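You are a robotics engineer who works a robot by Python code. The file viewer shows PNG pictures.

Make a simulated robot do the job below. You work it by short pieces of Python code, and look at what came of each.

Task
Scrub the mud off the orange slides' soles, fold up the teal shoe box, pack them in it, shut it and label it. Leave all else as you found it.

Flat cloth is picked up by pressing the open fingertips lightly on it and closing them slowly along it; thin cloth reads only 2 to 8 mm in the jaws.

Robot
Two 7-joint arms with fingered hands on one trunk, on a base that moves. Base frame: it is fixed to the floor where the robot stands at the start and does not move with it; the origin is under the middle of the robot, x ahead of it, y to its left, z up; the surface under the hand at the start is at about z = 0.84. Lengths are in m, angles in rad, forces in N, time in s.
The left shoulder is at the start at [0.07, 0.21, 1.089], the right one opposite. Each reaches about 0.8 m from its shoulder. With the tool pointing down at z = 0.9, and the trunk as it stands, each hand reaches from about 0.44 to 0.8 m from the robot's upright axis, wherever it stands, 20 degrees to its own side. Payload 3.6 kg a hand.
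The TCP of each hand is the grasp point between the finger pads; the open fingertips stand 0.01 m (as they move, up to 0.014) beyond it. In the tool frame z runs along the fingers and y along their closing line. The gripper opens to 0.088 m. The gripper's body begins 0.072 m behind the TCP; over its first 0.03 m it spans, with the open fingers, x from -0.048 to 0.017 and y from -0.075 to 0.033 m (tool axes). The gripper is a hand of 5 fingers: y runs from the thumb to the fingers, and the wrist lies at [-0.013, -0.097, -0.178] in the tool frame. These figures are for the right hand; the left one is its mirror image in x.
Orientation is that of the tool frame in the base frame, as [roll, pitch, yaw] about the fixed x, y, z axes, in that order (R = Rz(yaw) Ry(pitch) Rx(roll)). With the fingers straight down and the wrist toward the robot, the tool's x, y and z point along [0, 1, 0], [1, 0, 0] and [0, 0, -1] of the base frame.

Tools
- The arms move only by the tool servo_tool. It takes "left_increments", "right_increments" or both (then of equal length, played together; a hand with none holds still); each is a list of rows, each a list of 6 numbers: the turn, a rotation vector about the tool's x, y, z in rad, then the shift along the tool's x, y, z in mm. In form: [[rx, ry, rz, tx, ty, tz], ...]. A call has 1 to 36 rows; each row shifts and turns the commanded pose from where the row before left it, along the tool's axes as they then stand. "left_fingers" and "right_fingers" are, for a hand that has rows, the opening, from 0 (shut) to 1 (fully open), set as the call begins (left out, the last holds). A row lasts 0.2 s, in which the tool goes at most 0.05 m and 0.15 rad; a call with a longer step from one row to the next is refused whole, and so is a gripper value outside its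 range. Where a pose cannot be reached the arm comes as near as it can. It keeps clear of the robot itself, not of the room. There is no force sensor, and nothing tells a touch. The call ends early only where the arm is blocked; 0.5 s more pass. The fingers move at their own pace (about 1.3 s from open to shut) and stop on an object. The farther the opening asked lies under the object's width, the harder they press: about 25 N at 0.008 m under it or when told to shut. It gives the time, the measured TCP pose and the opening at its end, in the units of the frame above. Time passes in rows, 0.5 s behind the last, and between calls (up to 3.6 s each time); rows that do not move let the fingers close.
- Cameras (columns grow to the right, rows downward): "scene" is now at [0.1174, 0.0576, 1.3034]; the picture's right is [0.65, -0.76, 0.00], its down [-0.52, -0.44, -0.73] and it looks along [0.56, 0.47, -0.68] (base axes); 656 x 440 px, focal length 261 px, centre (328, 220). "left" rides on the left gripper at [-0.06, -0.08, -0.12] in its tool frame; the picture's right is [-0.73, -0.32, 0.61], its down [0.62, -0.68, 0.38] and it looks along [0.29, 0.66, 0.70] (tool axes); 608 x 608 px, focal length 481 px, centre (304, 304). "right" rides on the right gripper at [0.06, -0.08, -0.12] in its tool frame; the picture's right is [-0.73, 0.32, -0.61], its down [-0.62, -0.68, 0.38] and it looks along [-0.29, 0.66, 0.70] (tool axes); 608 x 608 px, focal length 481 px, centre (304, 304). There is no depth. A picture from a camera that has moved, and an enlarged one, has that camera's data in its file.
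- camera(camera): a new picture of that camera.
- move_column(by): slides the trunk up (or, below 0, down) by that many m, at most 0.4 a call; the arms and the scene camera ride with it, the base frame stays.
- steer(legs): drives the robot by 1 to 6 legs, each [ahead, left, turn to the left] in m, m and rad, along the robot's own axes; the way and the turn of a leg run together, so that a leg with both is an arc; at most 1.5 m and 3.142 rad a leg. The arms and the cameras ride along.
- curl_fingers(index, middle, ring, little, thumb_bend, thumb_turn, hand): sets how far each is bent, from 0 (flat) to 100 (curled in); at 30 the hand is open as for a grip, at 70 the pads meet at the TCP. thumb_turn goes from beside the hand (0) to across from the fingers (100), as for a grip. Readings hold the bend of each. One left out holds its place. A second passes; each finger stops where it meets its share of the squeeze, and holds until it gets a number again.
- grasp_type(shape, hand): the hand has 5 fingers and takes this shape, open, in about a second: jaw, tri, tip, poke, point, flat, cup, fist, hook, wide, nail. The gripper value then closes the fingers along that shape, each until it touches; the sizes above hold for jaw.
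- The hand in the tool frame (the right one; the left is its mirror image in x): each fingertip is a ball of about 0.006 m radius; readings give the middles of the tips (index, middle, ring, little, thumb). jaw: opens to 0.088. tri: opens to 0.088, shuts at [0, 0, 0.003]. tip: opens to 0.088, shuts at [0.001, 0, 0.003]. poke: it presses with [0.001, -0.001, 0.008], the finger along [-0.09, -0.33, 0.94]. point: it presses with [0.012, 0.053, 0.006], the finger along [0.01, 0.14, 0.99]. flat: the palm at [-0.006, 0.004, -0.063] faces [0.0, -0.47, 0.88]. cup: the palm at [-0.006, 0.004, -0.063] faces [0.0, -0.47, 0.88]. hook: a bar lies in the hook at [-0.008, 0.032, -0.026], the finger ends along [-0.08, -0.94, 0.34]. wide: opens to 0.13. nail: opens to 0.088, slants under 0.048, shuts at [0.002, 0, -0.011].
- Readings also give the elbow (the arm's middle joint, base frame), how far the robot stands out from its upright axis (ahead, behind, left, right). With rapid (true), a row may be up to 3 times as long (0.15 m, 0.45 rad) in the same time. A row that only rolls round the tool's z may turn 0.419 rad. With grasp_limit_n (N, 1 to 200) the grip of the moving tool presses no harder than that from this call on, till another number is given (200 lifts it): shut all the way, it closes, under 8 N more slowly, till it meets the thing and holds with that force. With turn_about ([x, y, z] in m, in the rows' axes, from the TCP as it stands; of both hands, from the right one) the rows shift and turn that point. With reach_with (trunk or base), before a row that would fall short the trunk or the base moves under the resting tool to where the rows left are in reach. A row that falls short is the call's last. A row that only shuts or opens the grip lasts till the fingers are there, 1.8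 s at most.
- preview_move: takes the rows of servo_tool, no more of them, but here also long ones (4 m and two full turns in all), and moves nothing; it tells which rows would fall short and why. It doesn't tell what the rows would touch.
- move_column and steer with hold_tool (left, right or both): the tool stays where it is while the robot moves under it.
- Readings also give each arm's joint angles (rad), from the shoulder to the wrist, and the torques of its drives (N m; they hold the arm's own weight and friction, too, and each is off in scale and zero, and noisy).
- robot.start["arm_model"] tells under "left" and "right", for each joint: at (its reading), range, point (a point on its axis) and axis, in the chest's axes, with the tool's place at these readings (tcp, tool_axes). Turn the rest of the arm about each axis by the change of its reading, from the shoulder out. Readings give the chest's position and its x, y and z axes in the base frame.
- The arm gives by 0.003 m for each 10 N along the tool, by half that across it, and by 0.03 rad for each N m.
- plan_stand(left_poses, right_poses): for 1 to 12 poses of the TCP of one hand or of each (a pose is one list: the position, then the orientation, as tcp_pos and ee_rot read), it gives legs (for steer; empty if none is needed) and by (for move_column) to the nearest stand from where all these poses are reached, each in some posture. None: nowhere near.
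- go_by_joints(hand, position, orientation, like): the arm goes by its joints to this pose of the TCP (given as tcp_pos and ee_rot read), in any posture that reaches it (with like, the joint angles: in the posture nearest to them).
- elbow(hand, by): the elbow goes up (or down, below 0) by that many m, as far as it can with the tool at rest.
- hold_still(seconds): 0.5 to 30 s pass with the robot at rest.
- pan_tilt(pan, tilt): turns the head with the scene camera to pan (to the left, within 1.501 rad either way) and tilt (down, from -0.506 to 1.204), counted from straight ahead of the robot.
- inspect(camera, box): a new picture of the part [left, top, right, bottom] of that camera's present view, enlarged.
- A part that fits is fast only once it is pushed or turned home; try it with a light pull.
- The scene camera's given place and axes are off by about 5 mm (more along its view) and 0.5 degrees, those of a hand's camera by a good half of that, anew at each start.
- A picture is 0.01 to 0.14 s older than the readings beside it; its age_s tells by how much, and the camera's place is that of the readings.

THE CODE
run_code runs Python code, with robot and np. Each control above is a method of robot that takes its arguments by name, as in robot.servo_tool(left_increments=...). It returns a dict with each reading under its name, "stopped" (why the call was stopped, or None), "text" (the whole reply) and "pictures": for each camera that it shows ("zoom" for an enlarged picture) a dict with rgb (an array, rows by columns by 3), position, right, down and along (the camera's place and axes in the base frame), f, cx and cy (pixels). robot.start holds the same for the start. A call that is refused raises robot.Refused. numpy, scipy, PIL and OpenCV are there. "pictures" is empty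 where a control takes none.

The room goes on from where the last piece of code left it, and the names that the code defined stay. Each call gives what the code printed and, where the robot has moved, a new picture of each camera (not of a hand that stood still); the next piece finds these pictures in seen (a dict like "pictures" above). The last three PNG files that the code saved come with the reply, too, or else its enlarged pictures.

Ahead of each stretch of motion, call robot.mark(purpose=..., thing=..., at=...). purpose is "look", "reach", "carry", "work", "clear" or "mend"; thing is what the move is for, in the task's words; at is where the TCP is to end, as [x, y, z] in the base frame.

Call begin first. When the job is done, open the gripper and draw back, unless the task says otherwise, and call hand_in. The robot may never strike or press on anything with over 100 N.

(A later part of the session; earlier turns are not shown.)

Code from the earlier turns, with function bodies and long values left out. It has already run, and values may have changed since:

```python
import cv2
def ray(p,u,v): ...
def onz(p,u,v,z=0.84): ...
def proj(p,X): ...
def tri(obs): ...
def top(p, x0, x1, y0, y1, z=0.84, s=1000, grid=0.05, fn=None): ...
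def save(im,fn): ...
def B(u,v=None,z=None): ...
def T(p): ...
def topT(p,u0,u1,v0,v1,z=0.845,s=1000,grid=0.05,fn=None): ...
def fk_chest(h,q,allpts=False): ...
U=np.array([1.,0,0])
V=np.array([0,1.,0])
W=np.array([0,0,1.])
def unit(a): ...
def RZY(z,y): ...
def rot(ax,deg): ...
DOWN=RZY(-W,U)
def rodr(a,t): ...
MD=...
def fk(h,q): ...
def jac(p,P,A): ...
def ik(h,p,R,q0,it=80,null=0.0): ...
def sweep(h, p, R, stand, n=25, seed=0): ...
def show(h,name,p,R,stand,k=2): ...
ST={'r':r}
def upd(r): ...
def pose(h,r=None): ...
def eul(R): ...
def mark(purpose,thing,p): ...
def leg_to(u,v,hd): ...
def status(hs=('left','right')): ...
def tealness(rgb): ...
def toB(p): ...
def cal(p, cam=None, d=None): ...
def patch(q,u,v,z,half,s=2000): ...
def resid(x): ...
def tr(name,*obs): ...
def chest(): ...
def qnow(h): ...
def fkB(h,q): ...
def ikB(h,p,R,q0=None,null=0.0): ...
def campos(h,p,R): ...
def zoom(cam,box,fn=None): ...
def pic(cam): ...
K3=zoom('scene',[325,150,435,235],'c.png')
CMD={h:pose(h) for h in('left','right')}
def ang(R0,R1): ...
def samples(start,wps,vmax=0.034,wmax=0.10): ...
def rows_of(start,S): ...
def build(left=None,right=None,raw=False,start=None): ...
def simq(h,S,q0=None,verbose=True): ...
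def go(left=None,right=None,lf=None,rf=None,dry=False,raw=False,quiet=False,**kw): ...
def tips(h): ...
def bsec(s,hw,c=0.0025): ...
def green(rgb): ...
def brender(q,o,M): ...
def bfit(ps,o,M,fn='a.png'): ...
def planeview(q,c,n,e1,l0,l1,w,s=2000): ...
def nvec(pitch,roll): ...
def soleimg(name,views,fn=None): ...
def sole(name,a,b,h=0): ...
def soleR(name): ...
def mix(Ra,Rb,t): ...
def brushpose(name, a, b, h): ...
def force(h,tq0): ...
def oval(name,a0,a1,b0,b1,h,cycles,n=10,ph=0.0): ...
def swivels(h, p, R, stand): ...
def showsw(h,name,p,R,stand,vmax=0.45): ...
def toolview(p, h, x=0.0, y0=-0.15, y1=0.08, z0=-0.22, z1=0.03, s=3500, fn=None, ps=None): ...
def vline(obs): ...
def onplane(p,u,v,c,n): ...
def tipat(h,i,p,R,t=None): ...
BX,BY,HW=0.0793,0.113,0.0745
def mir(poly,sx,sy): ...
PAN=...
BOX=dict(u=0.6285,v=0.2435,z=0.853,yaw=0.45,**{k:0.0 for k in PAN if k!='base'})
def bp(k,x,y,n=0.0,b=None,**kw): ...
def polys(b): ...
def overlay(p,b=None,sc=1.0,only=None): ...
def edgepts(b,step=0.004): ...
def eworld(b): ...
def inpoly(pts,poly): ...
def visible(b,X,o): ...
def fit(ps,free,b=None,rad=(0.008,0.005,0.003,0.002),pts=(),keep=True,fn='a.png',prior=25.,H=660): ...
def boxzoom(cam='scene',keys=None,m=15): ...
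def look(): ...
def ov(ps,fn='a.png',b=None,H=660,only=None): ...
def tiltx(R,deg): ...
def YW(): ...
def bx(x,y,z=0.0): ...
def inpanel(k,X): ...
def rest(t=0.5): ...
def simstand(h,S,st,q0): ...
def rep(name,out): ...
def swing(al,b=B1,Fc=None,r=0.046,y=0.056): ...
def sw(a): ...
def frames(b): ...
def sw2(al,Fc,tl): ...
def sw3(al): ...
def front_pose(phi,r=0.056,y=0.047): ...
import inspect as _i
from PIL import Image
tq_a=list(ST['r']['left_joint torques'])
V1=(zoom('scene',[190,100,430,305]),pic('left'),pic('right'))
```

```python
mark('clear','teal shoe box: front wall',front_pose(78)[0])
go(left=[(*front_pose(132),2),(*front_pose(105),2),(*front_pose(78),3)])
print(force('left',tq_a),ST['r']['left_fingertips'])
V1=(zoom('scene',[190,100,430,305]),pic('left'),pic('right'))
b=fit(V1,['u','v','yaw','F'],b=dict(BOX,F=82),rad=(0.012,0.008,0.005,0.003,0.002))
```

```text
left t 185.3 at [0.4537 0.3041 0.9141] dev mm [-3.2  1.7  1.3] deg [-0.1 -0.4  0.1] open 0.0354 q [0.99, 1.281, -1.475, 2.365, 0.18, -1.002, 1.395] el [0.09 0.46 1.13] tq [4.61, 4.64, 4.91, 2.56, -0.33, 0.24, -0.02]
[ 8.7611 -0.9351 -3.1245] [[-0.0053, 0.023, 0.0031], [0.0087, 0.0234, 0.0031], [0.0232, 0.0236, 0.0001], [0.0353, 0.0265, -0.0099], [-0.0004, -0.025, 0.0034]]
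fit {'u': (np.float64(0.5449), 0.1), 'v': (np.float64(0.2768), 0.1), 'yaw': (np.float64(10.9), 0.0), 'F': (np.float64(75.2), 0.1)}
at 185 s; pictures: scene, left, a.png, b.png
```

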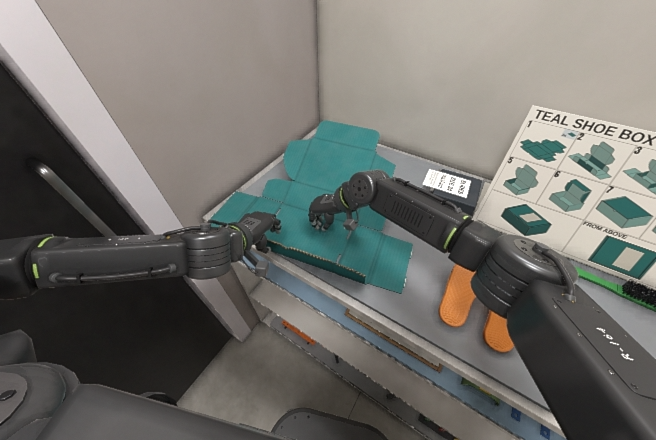

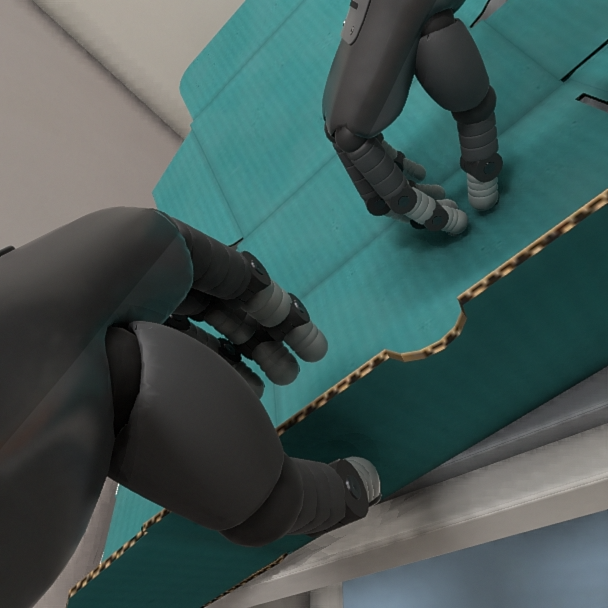

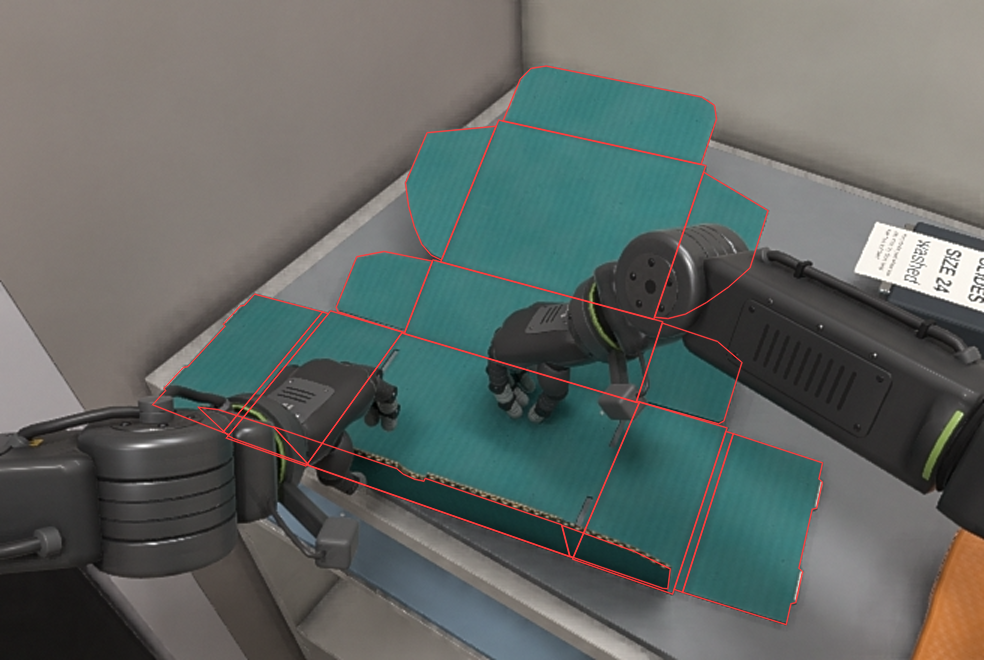

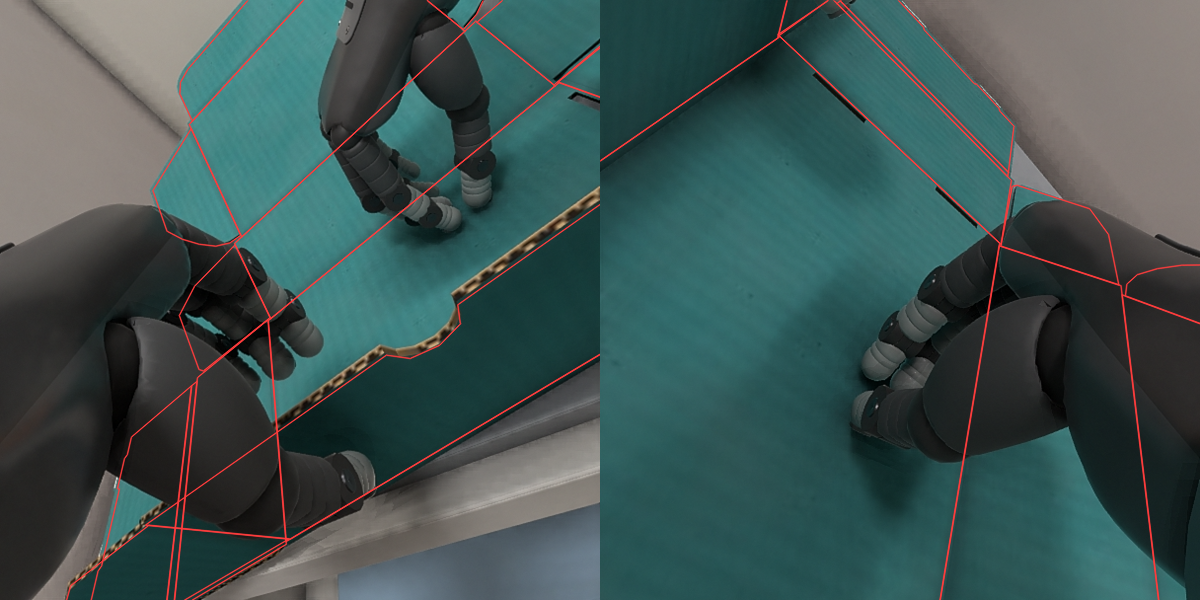

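```python
mark('clear','teal shoe box: front wall',front_pose(58)[0])
go(left=[(*front_pose(58),3)])
print(force('left',tq_a),ST['r']['left_fingertips'])
V1=(zoom('scene',[190,100,430,305]),pic('left'),pic('right'))
b=fit(V1,['u','v','yaw','F'],b=dict(BOX,F=68),rad=(0.012,0.008,0.005,0.003,0.002))
print(inpanel('F',tips('left')[4]))
print(MD['right']['rng'])
```

```text
left t 186.6 at [0.4402 0.3071 0.9052] dev mm [-5.   2.7  0.1] deg [ 0.3 -0.2 -0. ] open 0.0354 q [0.871, 1.347, -1.496, 2.384, -0.136, -0.902, 1.543] el [0.07 0.46 1.13] tq [4.24, 5.81, 4.42, 3.6, -0.39, 0.11, 0.03]
[16.6685 -1.1761 -8.0336] [[-0.0053, 0.023, 0.0031], [0.0087, 0.0234, 0.0031], [0.0232, 0.0236, 0.0001], [0.0353, 0.0265, -0.0099], [-0.0004, -0.025, 0.0034]]
fit {'u': (np.float64(0.545), 0.1), 'v': (np.float64(0.2763), 0.1), 'yaw': (np.float64(10.9), 0.0), 'F': (np.float64(75.1), 0.1)}
[-0.1272  0.0498 -0.028 ]
[[-1.1519  2.9671]
 [-0.4014  2.5656]
 [-2.5656  2.5656]
 [ 0.0349  2.5133]
 [-2.8623  2.8623]
 [-1.4137  1.4137]
 [-3.002   3.002 ]]
at 187 s; pictures: scene, right, left, a.png, b.png
```

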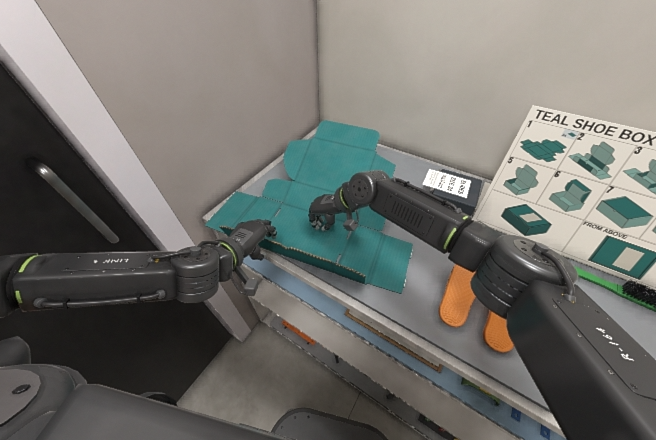

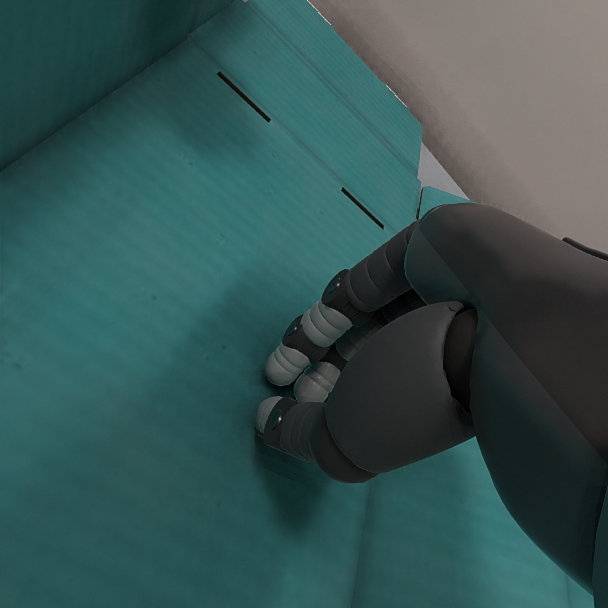

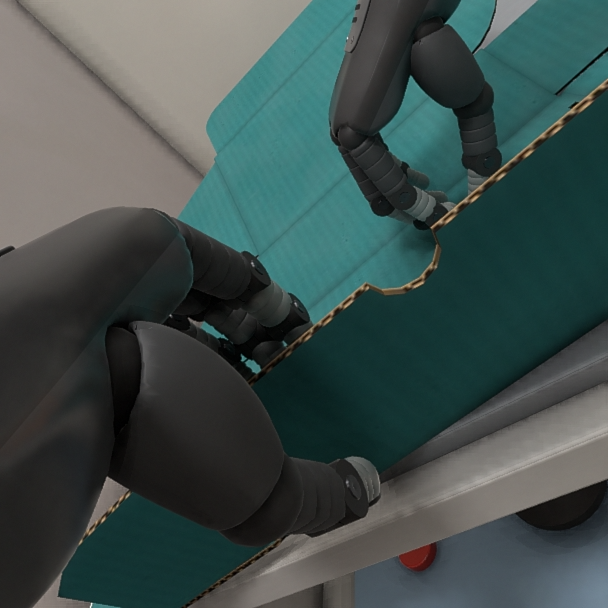

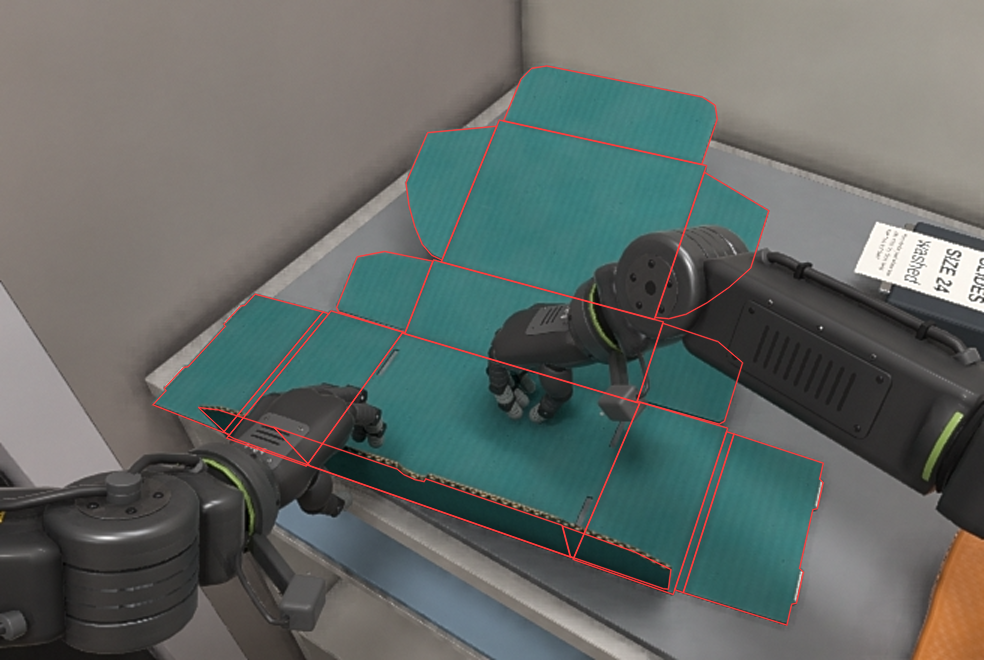

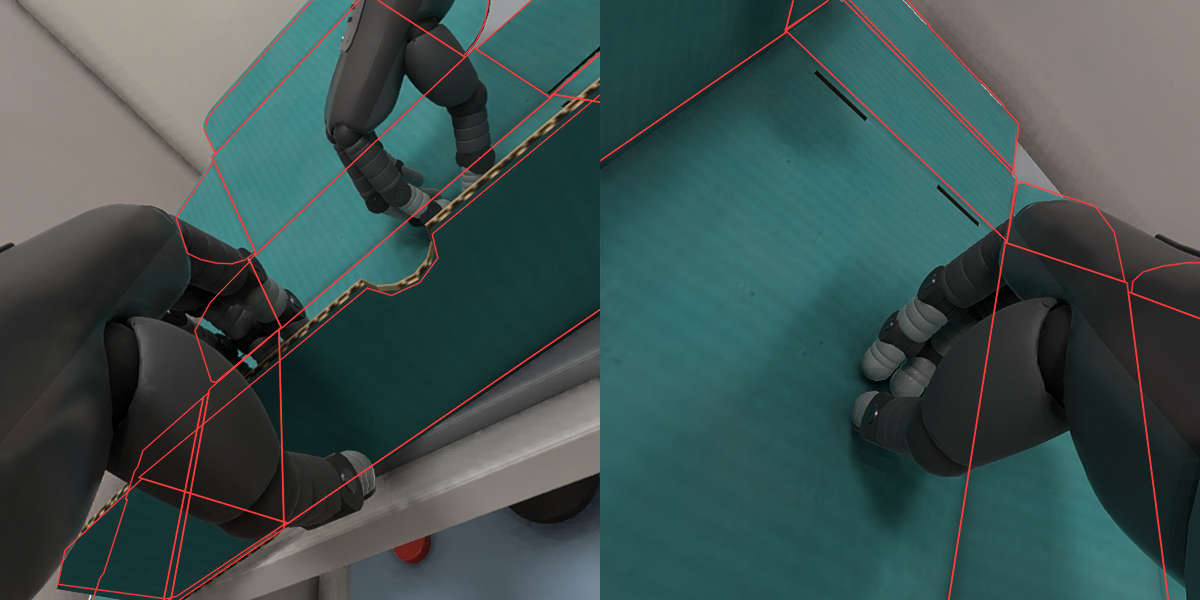

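```python
mark('work','teal shoe box: front wall',front_pose(152)[0])
pr,Rr=CMD['right']
go(left=[(*front_pose(80),2),(*front_pose(105),2),(*front_pose(130),2),(*front_pose(152),3)],right=[(pr+[0,0,-0.002],Rr,2),(None,None,7)])
for i in range(5):
    p,R=pose('left');print(ST['r']['clock'],np.round(1000*(p-CMD['left'][0]),1),ST['r']['left_fingertips'][4],ST['r']['left_joint torques'])
    if i==0:
        V1=(zoom('scene',[190,100,430,305]),pic('left'),pic('right'))
        b=fit(V1,['u','v','yaw','F'],b=dict(BOX,F=140),rad=(0.012,0.008,0.005,0.003,0.002),fn=None)
    if i<4: rest(4)
V1=(zoom('scene',[190,100,430,305]),pic('left'),pic('right'))
b=fit(V1,['u','v','yaw','F'],b=dict(BOX,F=140),rad=(0.012,0.008,0.005,0.003,0.002))
```

```text
left t 189.0 at [0.5212 0.3209 0.8979] dev mm [-7.8  0.8  7. ] deg [ 0.1 -0.  -0.1] open 0.0385 q [1.155, 1.07, -1.491, 2.016, 0.6, -0.935, 1.08] el [0.16 0.45 1.12] tq [5.85, 2.12, 3.7, -2.6, -0.57, 0.21, -0.06]
right t 189.0 at [0.5779 0.2507 0.8648] dev mm [-1.1  2.7  7.8] deg [ 0.5 -0.4  0.4] open 0.0049 q [1.185, 0.054, -1.426, 1.012, 1.559, -0.826, -0.588] el [ 0.5  -0.13  1.08] tq [6.69, -2.0, -1.21, 1.35, 0.0, -1.05, 0.1]
189.0 [-7.8  0.8  7. ] [0.0011, -0.0286, 0.0028] [5.85, 2.12, 3.7, -2.6, -0.57, 0.21, -0.06]
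fit {'u': (np.float64(0.545), 0.1), 'v': (np.float64(0.2773), 0.1), 'yaw': (np.float64(10.8), 0.0), 'F': (np.float64(141.6), 0.2)}
193.0 [-7.4  2.3  7.2] [0.0002, -0.0222, 0.003] [5.16, 0.72, 4.18, 0.4, -0.27, 1.39, 0.17]
197.0 [-6.9  2.5  7.2] [0.0004, -0.0238, 0.002] [5.48, 0.3, 3.47, 0.65, -0.08, 1.25, 0.13]
201.0 [-7.1  3.   5.7] [0.0002, -0.0252, 0.0022] [4.98, 1.06, 3.54, 0.81, -0.1, 0.94, 0.13]
205.0 [-7.   2.7  5.8] [0.0, -0.0234, 0.0032] [5.3, 1.08, 3.43, 0.55, -0.02, 0.64, 0.09]
fit {'u': (np.float64(0.5496), 0.1), 'v': (np.float64(0.2778), 0.1), 'yaw': (np.float64(8.5), 0.0), 'F': (np.float64(140.0), 0.2)}
at 205 s; pictures: scene, right, left, a.png, b.png
```

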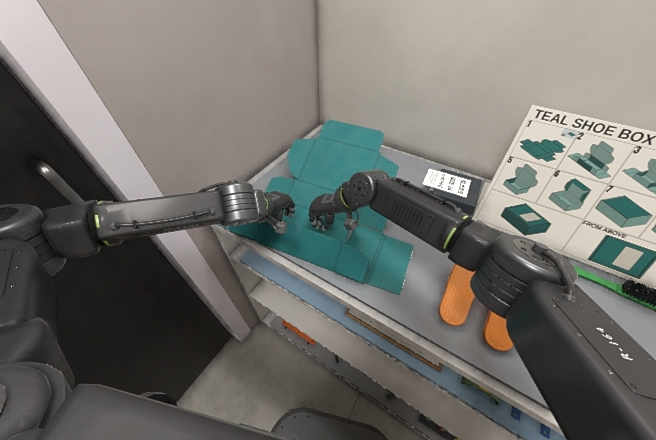

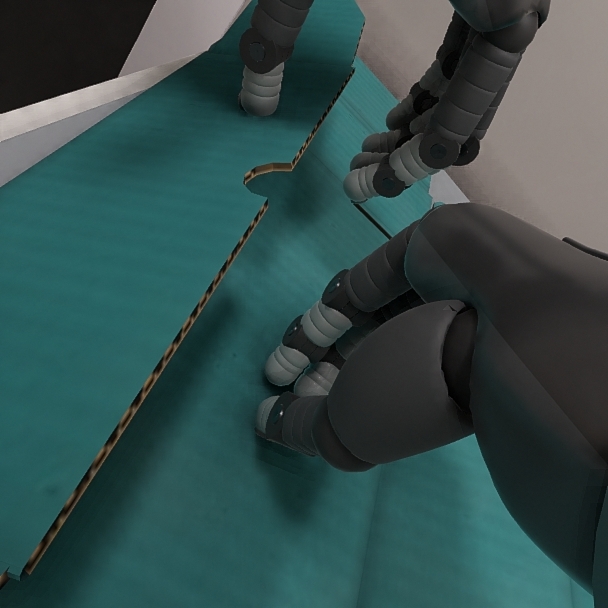

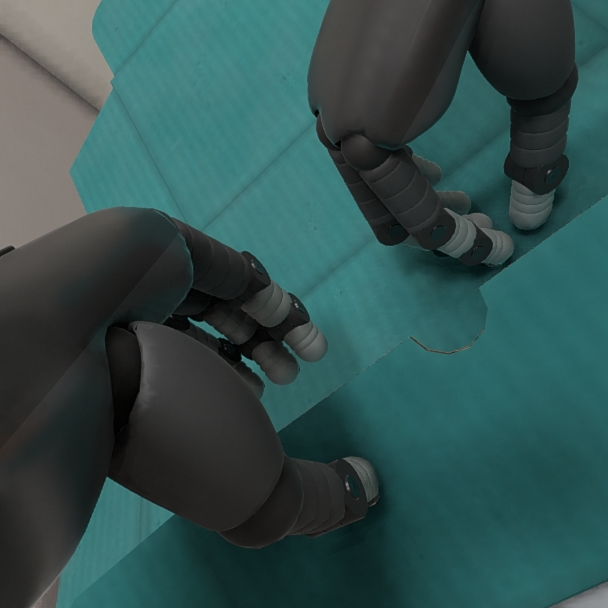

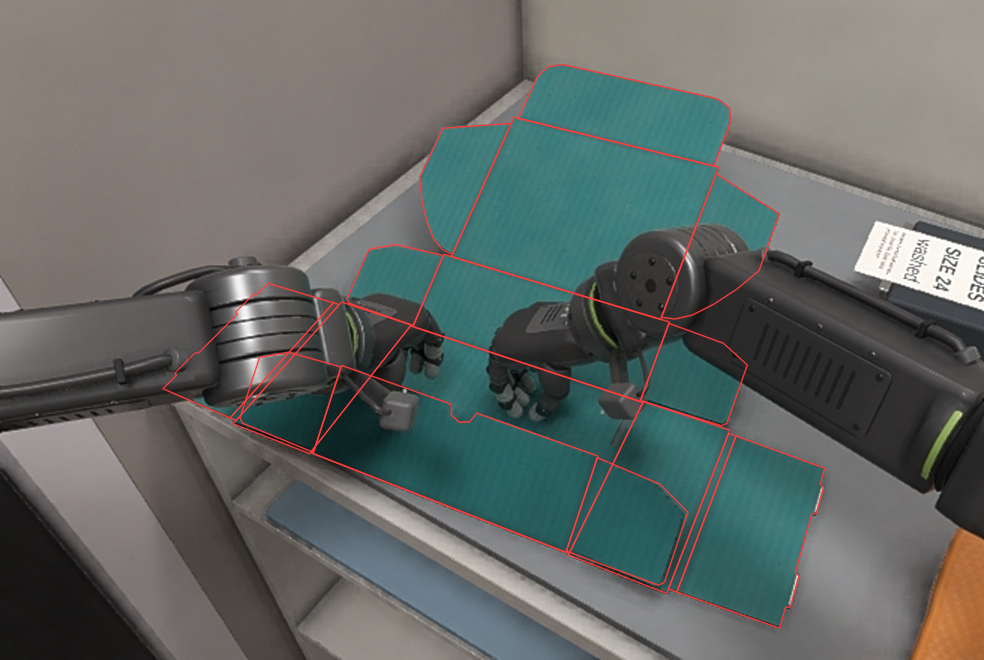

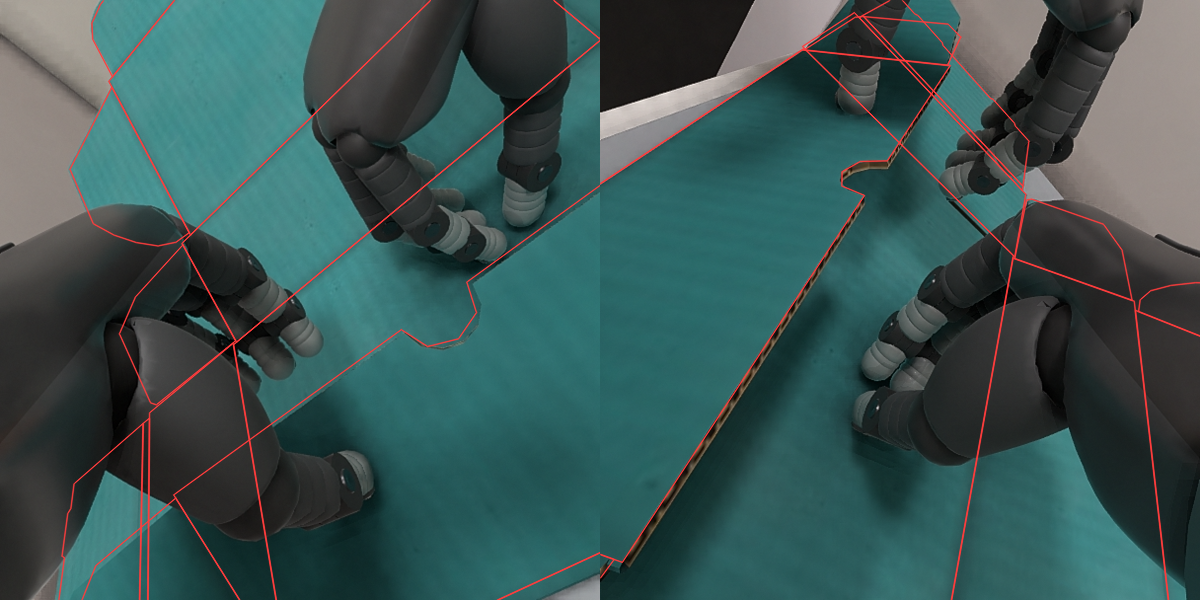

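```python
mark('clear','teal shoe box: front wall',front_pose(72)[0])
go(left=[(*front_pose(120),2),(*front_pose(95),2),(*front_pose(72),3)])
print(ST['r']['left_fingertips'])
V1=(zoom('scene',[190,100,430,305]),pic('left'),pic('right'))
b=fit(V1,['u','v','yaw','F'],b=dict(BOX,F=82),rad=(0.012,0.008,0.005,0.003,0.002))
print(inpanel('F',tips('left')[4]))
```

```text
left t 207.0 at [0.4605 0.3129 0.9123] dev mm [-2.9  1.5  1.2] deg [ 0.1 -0.4 -0.1] open 0.0341 q [0.969, 1.321, -1.459, 2.318, 0.155, -0.838, 1.344] el [0.08 0.46 1.13] tq [5.19, 5.0, 5.12, 3.24, -0.3, 0.19, 0.0]
[[-0.0053, 0.023, 0.0031], [0.0087, 0.0234, 0.0031], [0.0232, 0.0236, 0.0001], [0.0353, 0.0265, -0.0099], [0.0, -0.0234, 0.0032]]
fit {'u': (np.float64(0.5496), 0.1), 'v': (np.float64(0.2774), 0.1), 'yaw': (np.float64(8.5), 0.0), 'F': (np.float64(80.6), 0.1)}
[-0.1314  0.0482 -0.0164]
at 207 s; pictures: scene, left, a.png, b.png
```

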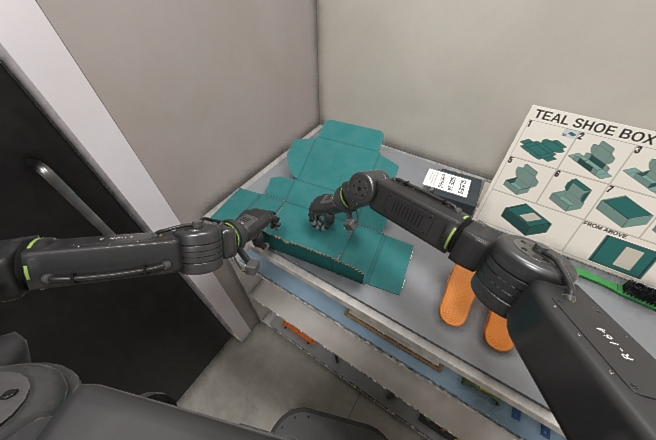

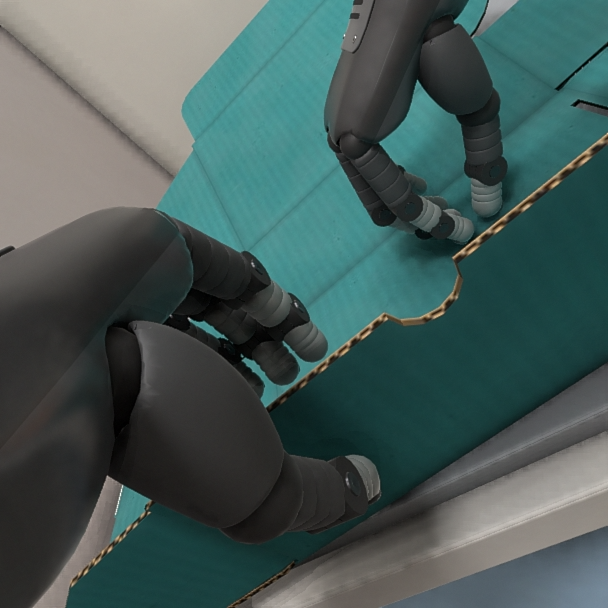

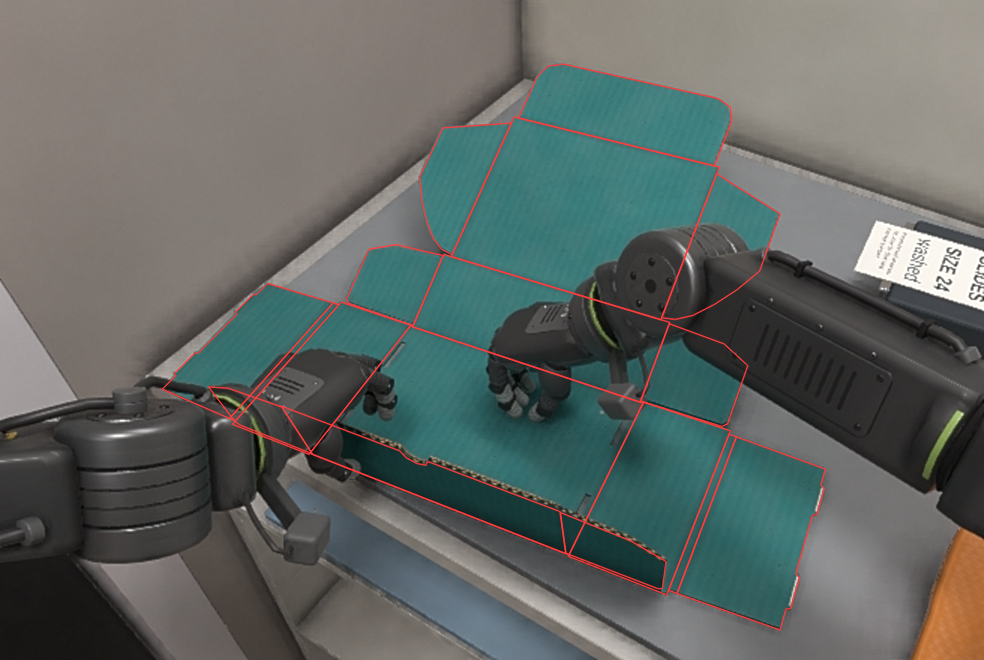

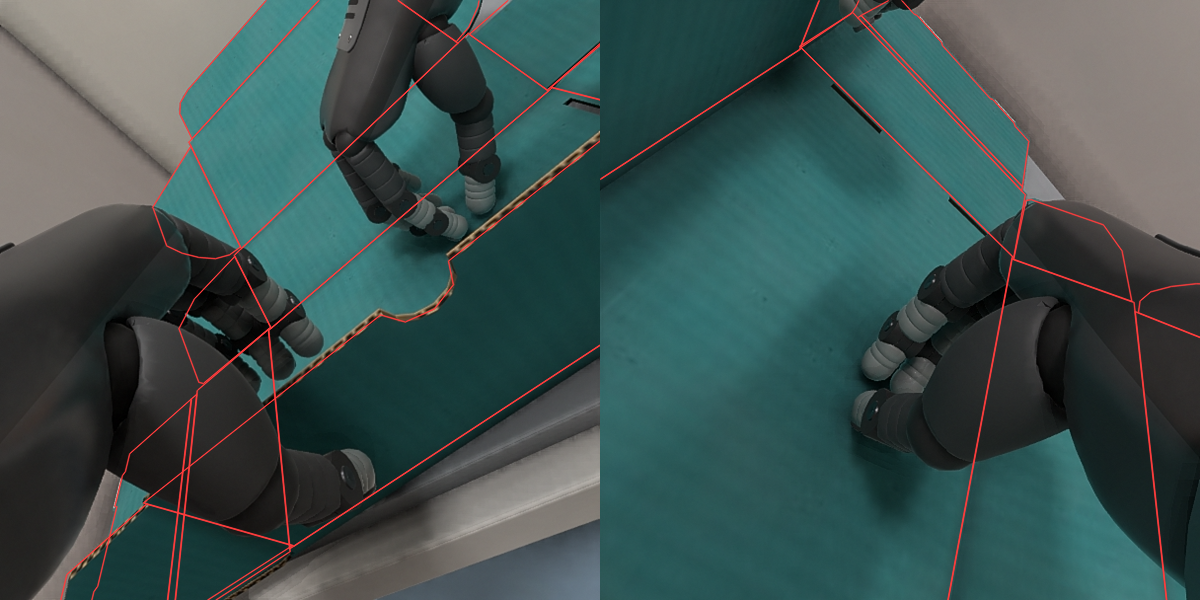

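```python
def flatR(pitch=15,yaw=0,roll=0):
    # right hand, flat fingers along box +y (yaw>0: turned toward box +x), pitched down, roll>0: thumb side up
    R0=rot(U,28.1)@rot(W,90)@DOWN
    return YW()@rot(W,-yaw)@rot(U,-pitch)@rot(V,roll)@R0
dF=np.array([0,0.882,0.471]);nF=np.array([0,-0.471,0.882])
R_=flatR(15,0,20);print(R_@dF,R_@nF,R_@[1,0,0], DOWN)
RLH=YW()@rot(V,-3)@DOWN
pl,Rl=CMD['left'];pr,Rr=CMD['right']
print(inpanel('base',pl),inpanel('base',pr))
S=go(left=[(bx(-0.08,0.043,0.098),mix(Rl,RLH,0.4),3)],right=[(bx(0.038,-0.07,0.07),None,3)],dry=True)
ti=np.array([0.012,0.086,-0.02])
q=qnow('right')
for Bk,r,pit,yw,ro in [(28,0.10,15,15,0),(45,0.10,8,8,0),(65,0.1,0,0,10),(90,0.095,0,-5,25),(115,0.085,5,-5,35),(140,0.065,10,-5,40)]:
    R=flatR(pit,yw,ro);P=bp('Bk',BX+r,-0.09,-0.009,Bk=Bk);p=P-R@ti
    q,e,J=ikB('right',p,R,q);print(Bk,np.round(p,3),round(e,4),np.round(q,2),'elbow',np.round(J[3],2),'wrist',np.round(p+R@[-0.013,-0.097,-0.178],3),'cam',np.round(p+R@[0.06,-0.08,-0.12],3))
```

```text
[-0.1427  0.9552 -0.2588] [-0.3023 -0.2911 -0.9076] [-0.9425 -0.0513  0.3304] [[ 0.  1. -0.]
 [ 1.  0. -0.]
 [ 0.  0. -1.]]
[-0.0803  0.0463  0.0581] [ 0.0247 -0.0335  0.004 ]
left 3 rows, max 17.5 0.047
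 sim left err 0.0000 margin 0.18 q [ 1.13  1.3  -1.42  2.33  0.54 -0.95  1.14] elbow v 0.46..0.46 zmin 1.13
right 3 rows, max 33.5 0.0
 sim right err 0.0000 margin 0.49 q [ 1.27  0.19 -1.39  1.18  1.59 -0.92 -0.51] elbow v -0.17..-0.14 zmin 1.08
every row is in reach
28 [0.736 0.134 0.853] 0.0 [ 1.12  0.24 -1.19  0.73  1.81 -0.8  -1.02] elbow [ 0.51 -0.19  1.06] wrist [ 0.733 -0.002  1.004] cam [0.664 0.036 0.952]
45 [0.73  0.138 0.869] 0.0 [ 1.1   0.22 -1.08  0.66  1.95 -0.9  -1.28] elbow [ 0.51 -0.18  1.06] wrist [ 0.745 -0.014  1.003] cam [0.671 0.021 0.954]
65 [0.703 0.142 0.88 ] 0.0002 [ 1.14  0.08 -0.97  0.32  2.12 -1.2  -1.49] elbow [ 0.51 -0.14  1.08] wrist [ 0.76  -0.021  0.988] cam [0.675 0.009 0.958]
90 [0.652 0.134 0.89 ] 0.0001 [ 1.08  0.16 -0.99  0.52  2.13 -1.31 -1.2 ] elbow [ 0.51 -0.17  1.06] wrist [ 0.749 -0.017  0.986] cam [0.657 0.004 0.977]
115 [0.608 0.122 0.885] 0.0 [ 0.99  0.3  -1.06  0.88  2.11 -1.24 -0.87] elbow [ 0.5  -0.21  1.04] wrist [ 0.718 -0.018  0.984] cam [0.626 0.004 0.986]
140 [0.588 0.115 0.862] 0.0 [ 0.97  0.32 -1.11  0.93  2.07 -1.21 -0.76] elbow [ 0.5  -0.22  1.03] wrist [ 0.703 -0.016  0.967] cam [0.611 0.008 0.973]
at 207 s; pictures: scene
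```

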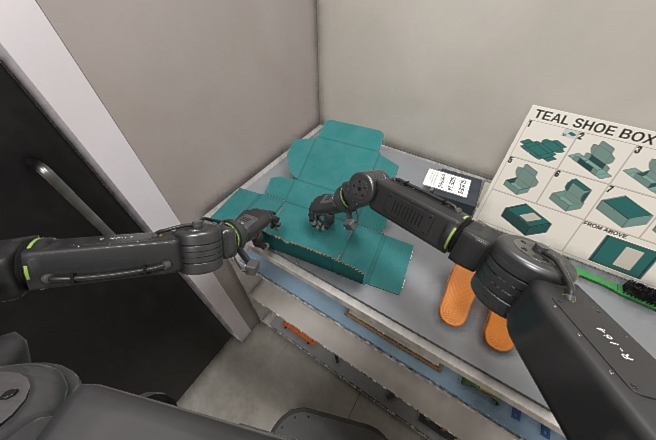

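```python
mark('reach','teal shoe box: hold floor, back wall',bx(-0.03,0.02,0.01))
Rs=flatR(15,15,0);ps=bx(0.15,-0.215,0.08)-Rs@ti
print(inpanel('base',ps))
go(left=[(bx(-0.078,0.043,0.100),mix(Rl,RLH,0.4),3)],right=[(bx(0.036,-0.07,0.065),mix(Rr,Rs,0.1),3)],quiet=True)
go(left=[(bx(-0.036,0.024,0.09),mix(Rl,RLH,0.9),3),(bx(-0.027,0.02,0.03),RLH,3),(bx(-0.026,0.02,0.0075),RLH,3)],right=[(bx(0.085,-0.2,0.065),mix(Rr,Rs,0.6),4),(ps,Rs,5)],lf=0.05)
r=upd(robot.grasp_type(shape='flat',hand='right'))
print(r['right_fingertips'],r['right_bend'],r['left_fingertips'])
V1=(zoom('scene',[190,100,430,305]),pic('left'),pic('right'))
b=fit(V1,['u','v','yaw','F','Bk','lid'],rad=(0.008,0.005,0.003,0.002))
```

```text
[ 0.1411 -0.2946  0.041 ]
left t 211.9 at [0.5185 0.2935 0.8643] dev mm [-2.4  0.1  3.8] deg [ 0.2 -0.4 -0. ] open 0.0058 q [1.096, 1.009, -1.501, 2.009, 0.571, -0.958, 1.084] el [0.17 0.45 1.1 ] tq [3.91, 2.23, 2.03, 1.49, 0.28, -0.05, -0.01]
right t 211.9 at [0.7326 0.01   0.8938] dev mm [-0.1  3.1 -0.2] deg [ 0.3 -0.2  0.5] open 0.0054 q [1.077, 0.684, -1.183, 1.22, 1.862, -0.845, -0.927] el [ 0.51 -0.32  1.07] tq [14.58, 1.03, 4.54, 2.32, 0.39, 0.4, 0.11]
[[0.0102, 0.0805, -0.0191], [-0.0092, 0.0851, -0.0112], [-0.027, 0.0758, -0.0142], [-0.0487, 0.059, -0.0262], [0.0375, 0.0449, -0.0381]] [0.0, 4.0, 6.0, 8.0, 71.0, 21.0] [[-0.0046, 0.0085, 0.0034], [0.0089, 0.0083, 0.0032], [0.0232, 0.0087, 0.0007], [0.0353, 0.0102, -0.0104], [-0.0003, -0.0076, 0.0021]]
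fit {'u': (np.float64(0.5491), 0.1), 'v': (np.float64(0.2774), 0.1), 'yaw': (np.float64(8.7), 0.0), 'F': (np.float64(80.8), 0.1), 'Bk': (np.float64(27.6), 0.1), 'lid': (np.float64(-1.3), 0.2)}
at 213 s; pictures: scene, right, left, a.png, b.png
```

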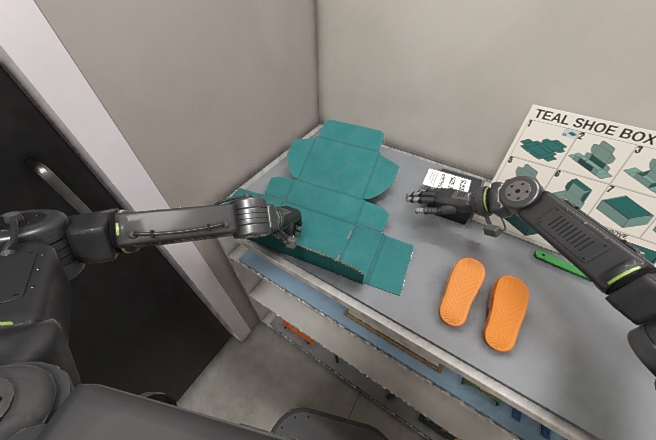

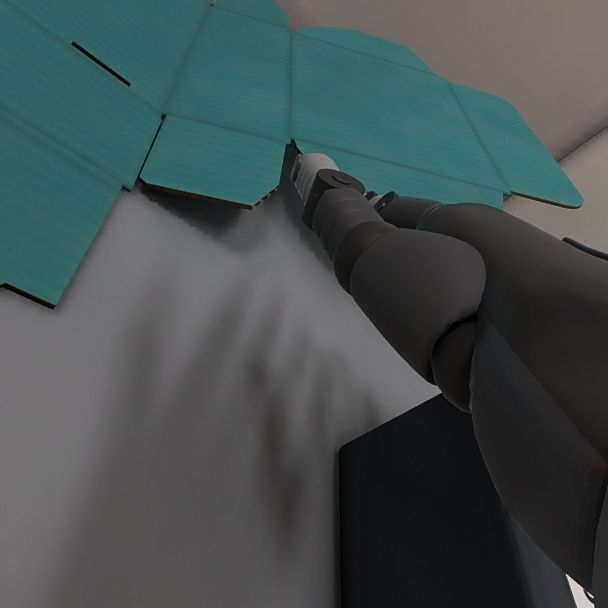

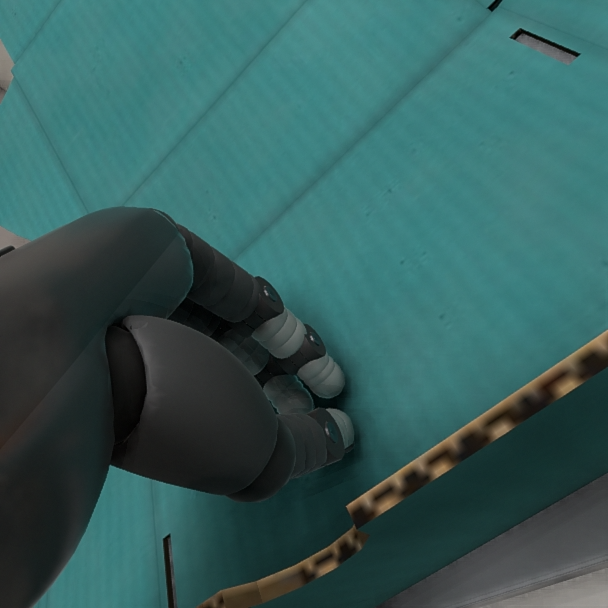

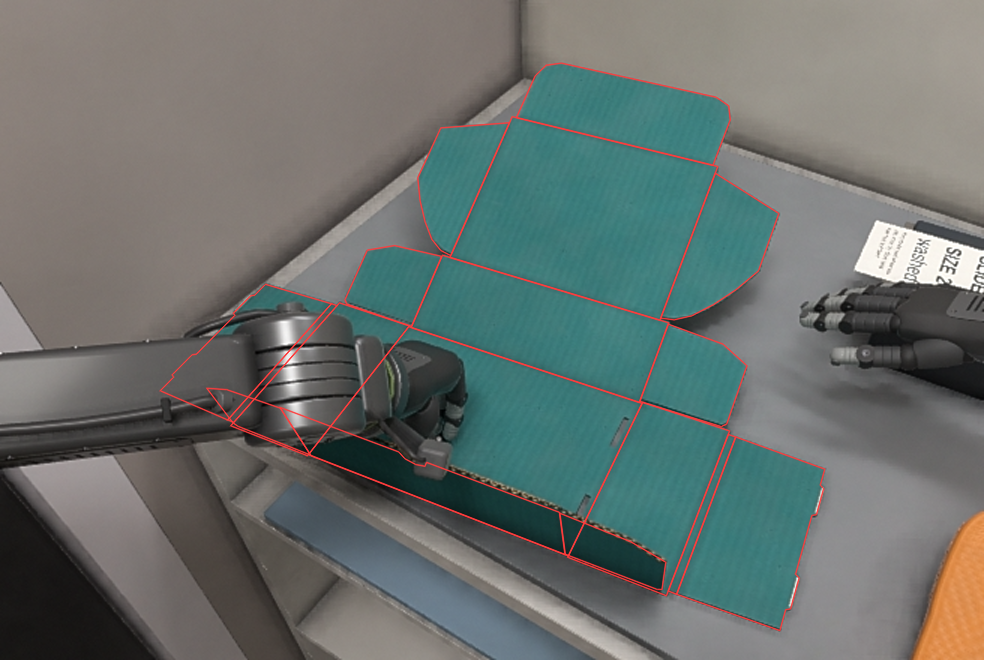

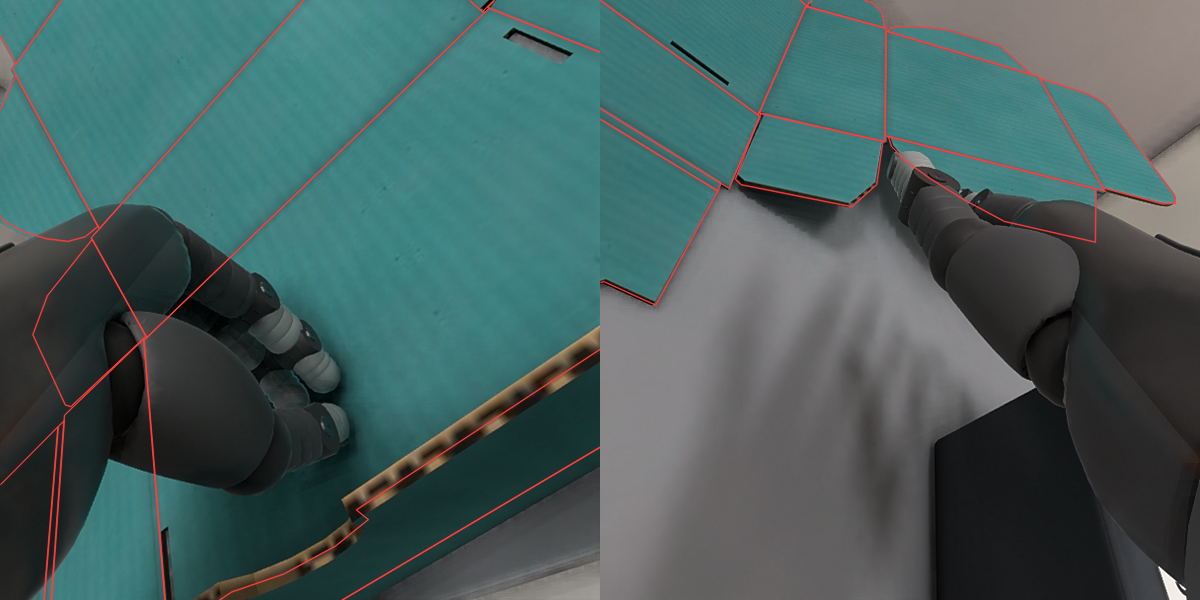

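```python
print(tips('right'))
Z=zoom('scene',[385,150,545,258])
FT=np.array(ST['r']['right_fingertips'])
def flat_model():
    S=[]
    kn=[np.array(k) for k in [(0.008,0.020,-0.052),(-0.008,0.021,-0.051),(-0.022,0.018,-0.053),(-0.036,0.013,-0.056)]]
    for k,t in zip(kn,FT[:4]):
        for s in np.linspace(0,1,6): S.append((*(k+(t-k)*s),0.0095-0.003*s))
    for x in(-0.03,-0.012,0.004):
        for s in (0.02,0.04,0.06): S.append((*(np.array([x,0.018,-0.055])-dF*s-nF*0.003),0.014))
    a=np.array([0.018,-0.025,-0.075]);m=np.array([0.034,0.005,-0.058])
    for s in np.linspace(0,1,4): S.append((*(a+(m-a)*s),0.015-0.003*s))
    for s in np.linspace(0.25,1,4): S.append((*(m+(FT[4]-m)*s),0.009-0.002*s))
    S+= [(-0.013,-0.052,-0.112,0.028),(-0.013,-0.097,-0.178,0.042),(0.064,-0.088,-0.128,0.018)]
    return np.array(S)
HM=flat_model()
def drawhand(Z,p,R,HM,fn,s=1.5):
    q=cal(Z);im=cv2.resize(q['rgb'],None,fx=s,fy=s);X=p+HM[:,:3]@R.T;uv=proj(q,X);w=(X-q['position'])@q['along']
    for (a,b_),r_,w_ in zip(uv,HM[:,3],w): cv2.circle(im,(int(a*s),int(b_*s)),int(r_*q['f']/w_*s),(255,60,60),1)
    Image.fromarray(im).save(fn)
drawhand(Z,*pose('right'),HM,'a.png')
```

```text
[[0.7301 0.0847 0.9314]
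 [0.75   0.089  0.9249]
 [0.7667 0.0774 0.9256]
 [0.7863 0.0561 0.9334]
 [0.6988 0.0487 0.9415]]
at 213 s; pictures: a.png
```

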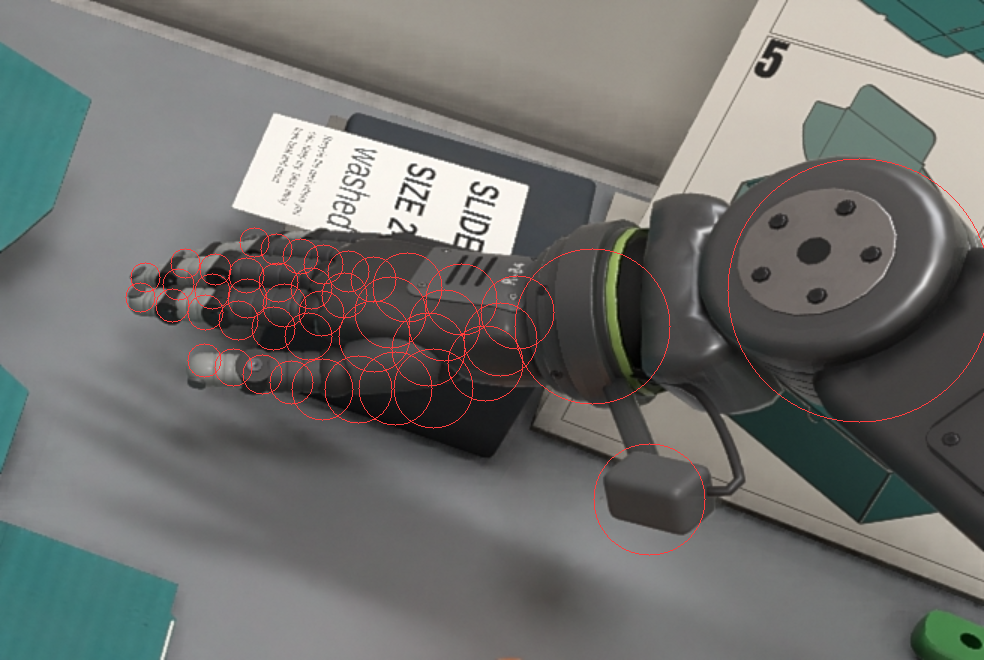

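```python
OBS={'disp':([0.79,-0.065,0.85],[0.91,0.045,0.927]),'label':([0.807,-0.04,0.927],[0.888,0.078,0.931]),'mat':([0.456,-0.6,0.7],[1.05,0.536,0.8515]),'slides':([0.495,-0.225,0.85],[0.655,-0.065,0.922]),'lwall':([0,0.58,0],[1.2,0.7,2])}
def clear_obs(p,R,HM):
    X=p+HM[:,:3]@R.T;o={}
    for k,(a,b_) in OBS.items():
        d=np.linalg.norm(X-np.clip(X,a,b_),axis=1)-HM[:,3];o[k]=round(float(d.min()),3)
    return o
def pan_dist(p,R,HM,b,keys):
    X=p+HM[:,:3]@R.T;Fm=frames(b);o={}
    for k in keys:
        Rk,t=Fm[k];L=(X-t)@Rk;poly=np.array(PAN[k][3],np.float32)*1000
        ds=np.array([max(0,-cv2.pointPolygonTest(poly,(float(l[0]*1000),float(l[1]*1000)),True))/1000 for l in L])
        d=np.hypot(ds,L[:,2])-HM[:,3]-0.0012;i=d.argmin();o[k]=(round(float(d[i]),3),int(i))
    return o
def back_pose(Bk,r,pit,yw,ro,y=-0.092,n=-0.009):
    R=flatR(pit,yw,ro);return bp('Bk',BX+r,y,n,Bk=Bk)-R@FT[4],R
pr,Rr=CMD['right']
def thumb_at(x,y,z,pit,yw,ro=0):
    R=flatR(pit,yw,ro);return bx(x,y,z)-R@FT[4],R
WP=[(*thumb_at(0.132,-0.205,0.05,15,17),3),(*thumb_at(0.150,-0.15,0.031,15,17),3),(*thumb_at(0.168,-0.095,0.029,14,15),3)]
SW=[(40,0.098,9,12,0),(55,0.093,2,10,0),(72,0.09,0,6,0),(90,0.088,0,5,5),(106,0.085,5,5,15),(122,0.075,14,5,28),(136,0.064,22,5,38)]
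q=qnow('right')
for i,(p,R,_) in enumerate(WP):
    q,e,J=ikB('right',p,R,q);print(np.round(q,2),clear_obs(p,R,HM),pan_dist(p,R,HM,BOX,['eBR','Bk','lid','dR']))
for s in SW:
    p,R=back_pose(*s);q,e,J=ikB('right',p,R,q);print(s[0],round(e,4),np.round(q,2),clear_obs(p,R,HM),pan_dist(p,R,HM,dict(BOX,Bk=s[0],lid=0),['eBR','Bk','lid','dR']))
```

```text
[ 1.07  0.51 -1.21  1.02  1.83 -0.78 -0.95] {'disp': 0.003, 'label': 0.021, 'mat': 0.028, 'slides': 0.024, 'lwall': 0.441} {'eBR': (0.023, 40), 'Bk': (0.062, 5), 'lid': (0.066, 5), 'dR': (0.022, 11)}
[ 1.1   0.26 -1.18  0.67  1.86 -0.79 -1.09] {'disp': 0.005, 'label': 0.022, 'mat': 0.009, 'slides': 0.059, 'lwall': 0.384} {'eBR': (-0.002, 39), 'Bk': (0.032, 40), 'lid': (0.028, 5), 'dR': (0.013, 2)}
[ 1.19 -0.1  -0.99  0.07  1.89 -0.89 -1.44] {'disp': 0.021, 'label': 0.014, 'mat': 0.008, 'slides': 0.114, 'lwall': 0.325} {'eBR': (0.005, 36), 'Bk': (0.01, 38), 'lid': (0.004, 39), 'dR': (-0.007, 30)}
40 0.0206 [ 1.22 -0.1  -0.88  0.07  1.88 -0.94 -1.53] {'disp': 0.029, 'label': 0.019, 'mat': 0.039, 'slides': 0.111, 'lwall': 0.319} {'eBR': (0.012, 36), 'Bk': (0.015, 38), 'lid': (-0.002, 39), 'dR': (-0.012, 36)}
55 0.0011 [ 1.17 -0.04 -0.83  0.19  1.94 -0.95 -1.58] {'disp': 0.032, 'label': 0.033, 'mat': 0.058, 'slides': 0.098, 'lwall': 0.319} {'eBR': (0.007, 36), 'Bk': (0.01, 38), 'lid': (-0.001, 39), 'dR': (-0.007, 36)}
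72 0.0001 [ 1.05  0.1  -0.87  0.57  1.9  -0.94 -1.41] {'disp': 0.042, 'label': 0.05, 'mat': 0.069, 'slides': 0.092, 'lwall': 0.319} {'eBR': (0.006, 36), 'Bk': (0.008, 38), 'lid': (0.0, 39), 'dR': (-0.003, 36)}
90 0.0 [ 0.98  0.19 -0.91  0.81  1.88 -0.92 -1.21] {'disp': 0.056, 'label': 0.067, 'mat': 0.071, 'slides': 0.08, 'lwall': 0.323} {'eBR': (0.004, 36), 'Bk': (0.007, 38), 'lid': (0.0, 39), 'dR': (-0.002, 36)}
106 0.0001 [ 0.97  0.25 -0.99  0.94  1.85 -0.95 -0.94] {'disp': 0.069, 'label': 0.081, 'mat': 0.052, 'slides': 0.075, 'lwall': 0.328} {'eBR': (0.004, 36), 'Bk': (0.005, 39), 'lid': (0.0, 39), 'dR': (-0.002, 36)}
122 0.0001 [ 0.99  0.27 -1.08  0.98  1.82 -1.02 -0.64] {'disp': 0.076, 'label': 0.089, 'mat': 0.016, 'slides': 0.074, 'lwall': 0.337} {'eBR': (0.003, 38), 'Bk': (0.001, 40), 'lid': (0.001, 40), 'dR': (0.001, 39)}
136 0.0001 [ 1.01  0.26 -1.15  0.97  1.8  -1.08 -0.42] {'disp': 0.077, 'label': 0.09, 'mat': -0.007, 'slides': 0.075, 'lwall': 0.347} {'eBR': (0.004, 38), 'Bk': (-0.007, 11), 'lid': (0.005, 39), 'dR': (0.006, 39)}
at 213 s; pictures: none, as the robot has not moved
```

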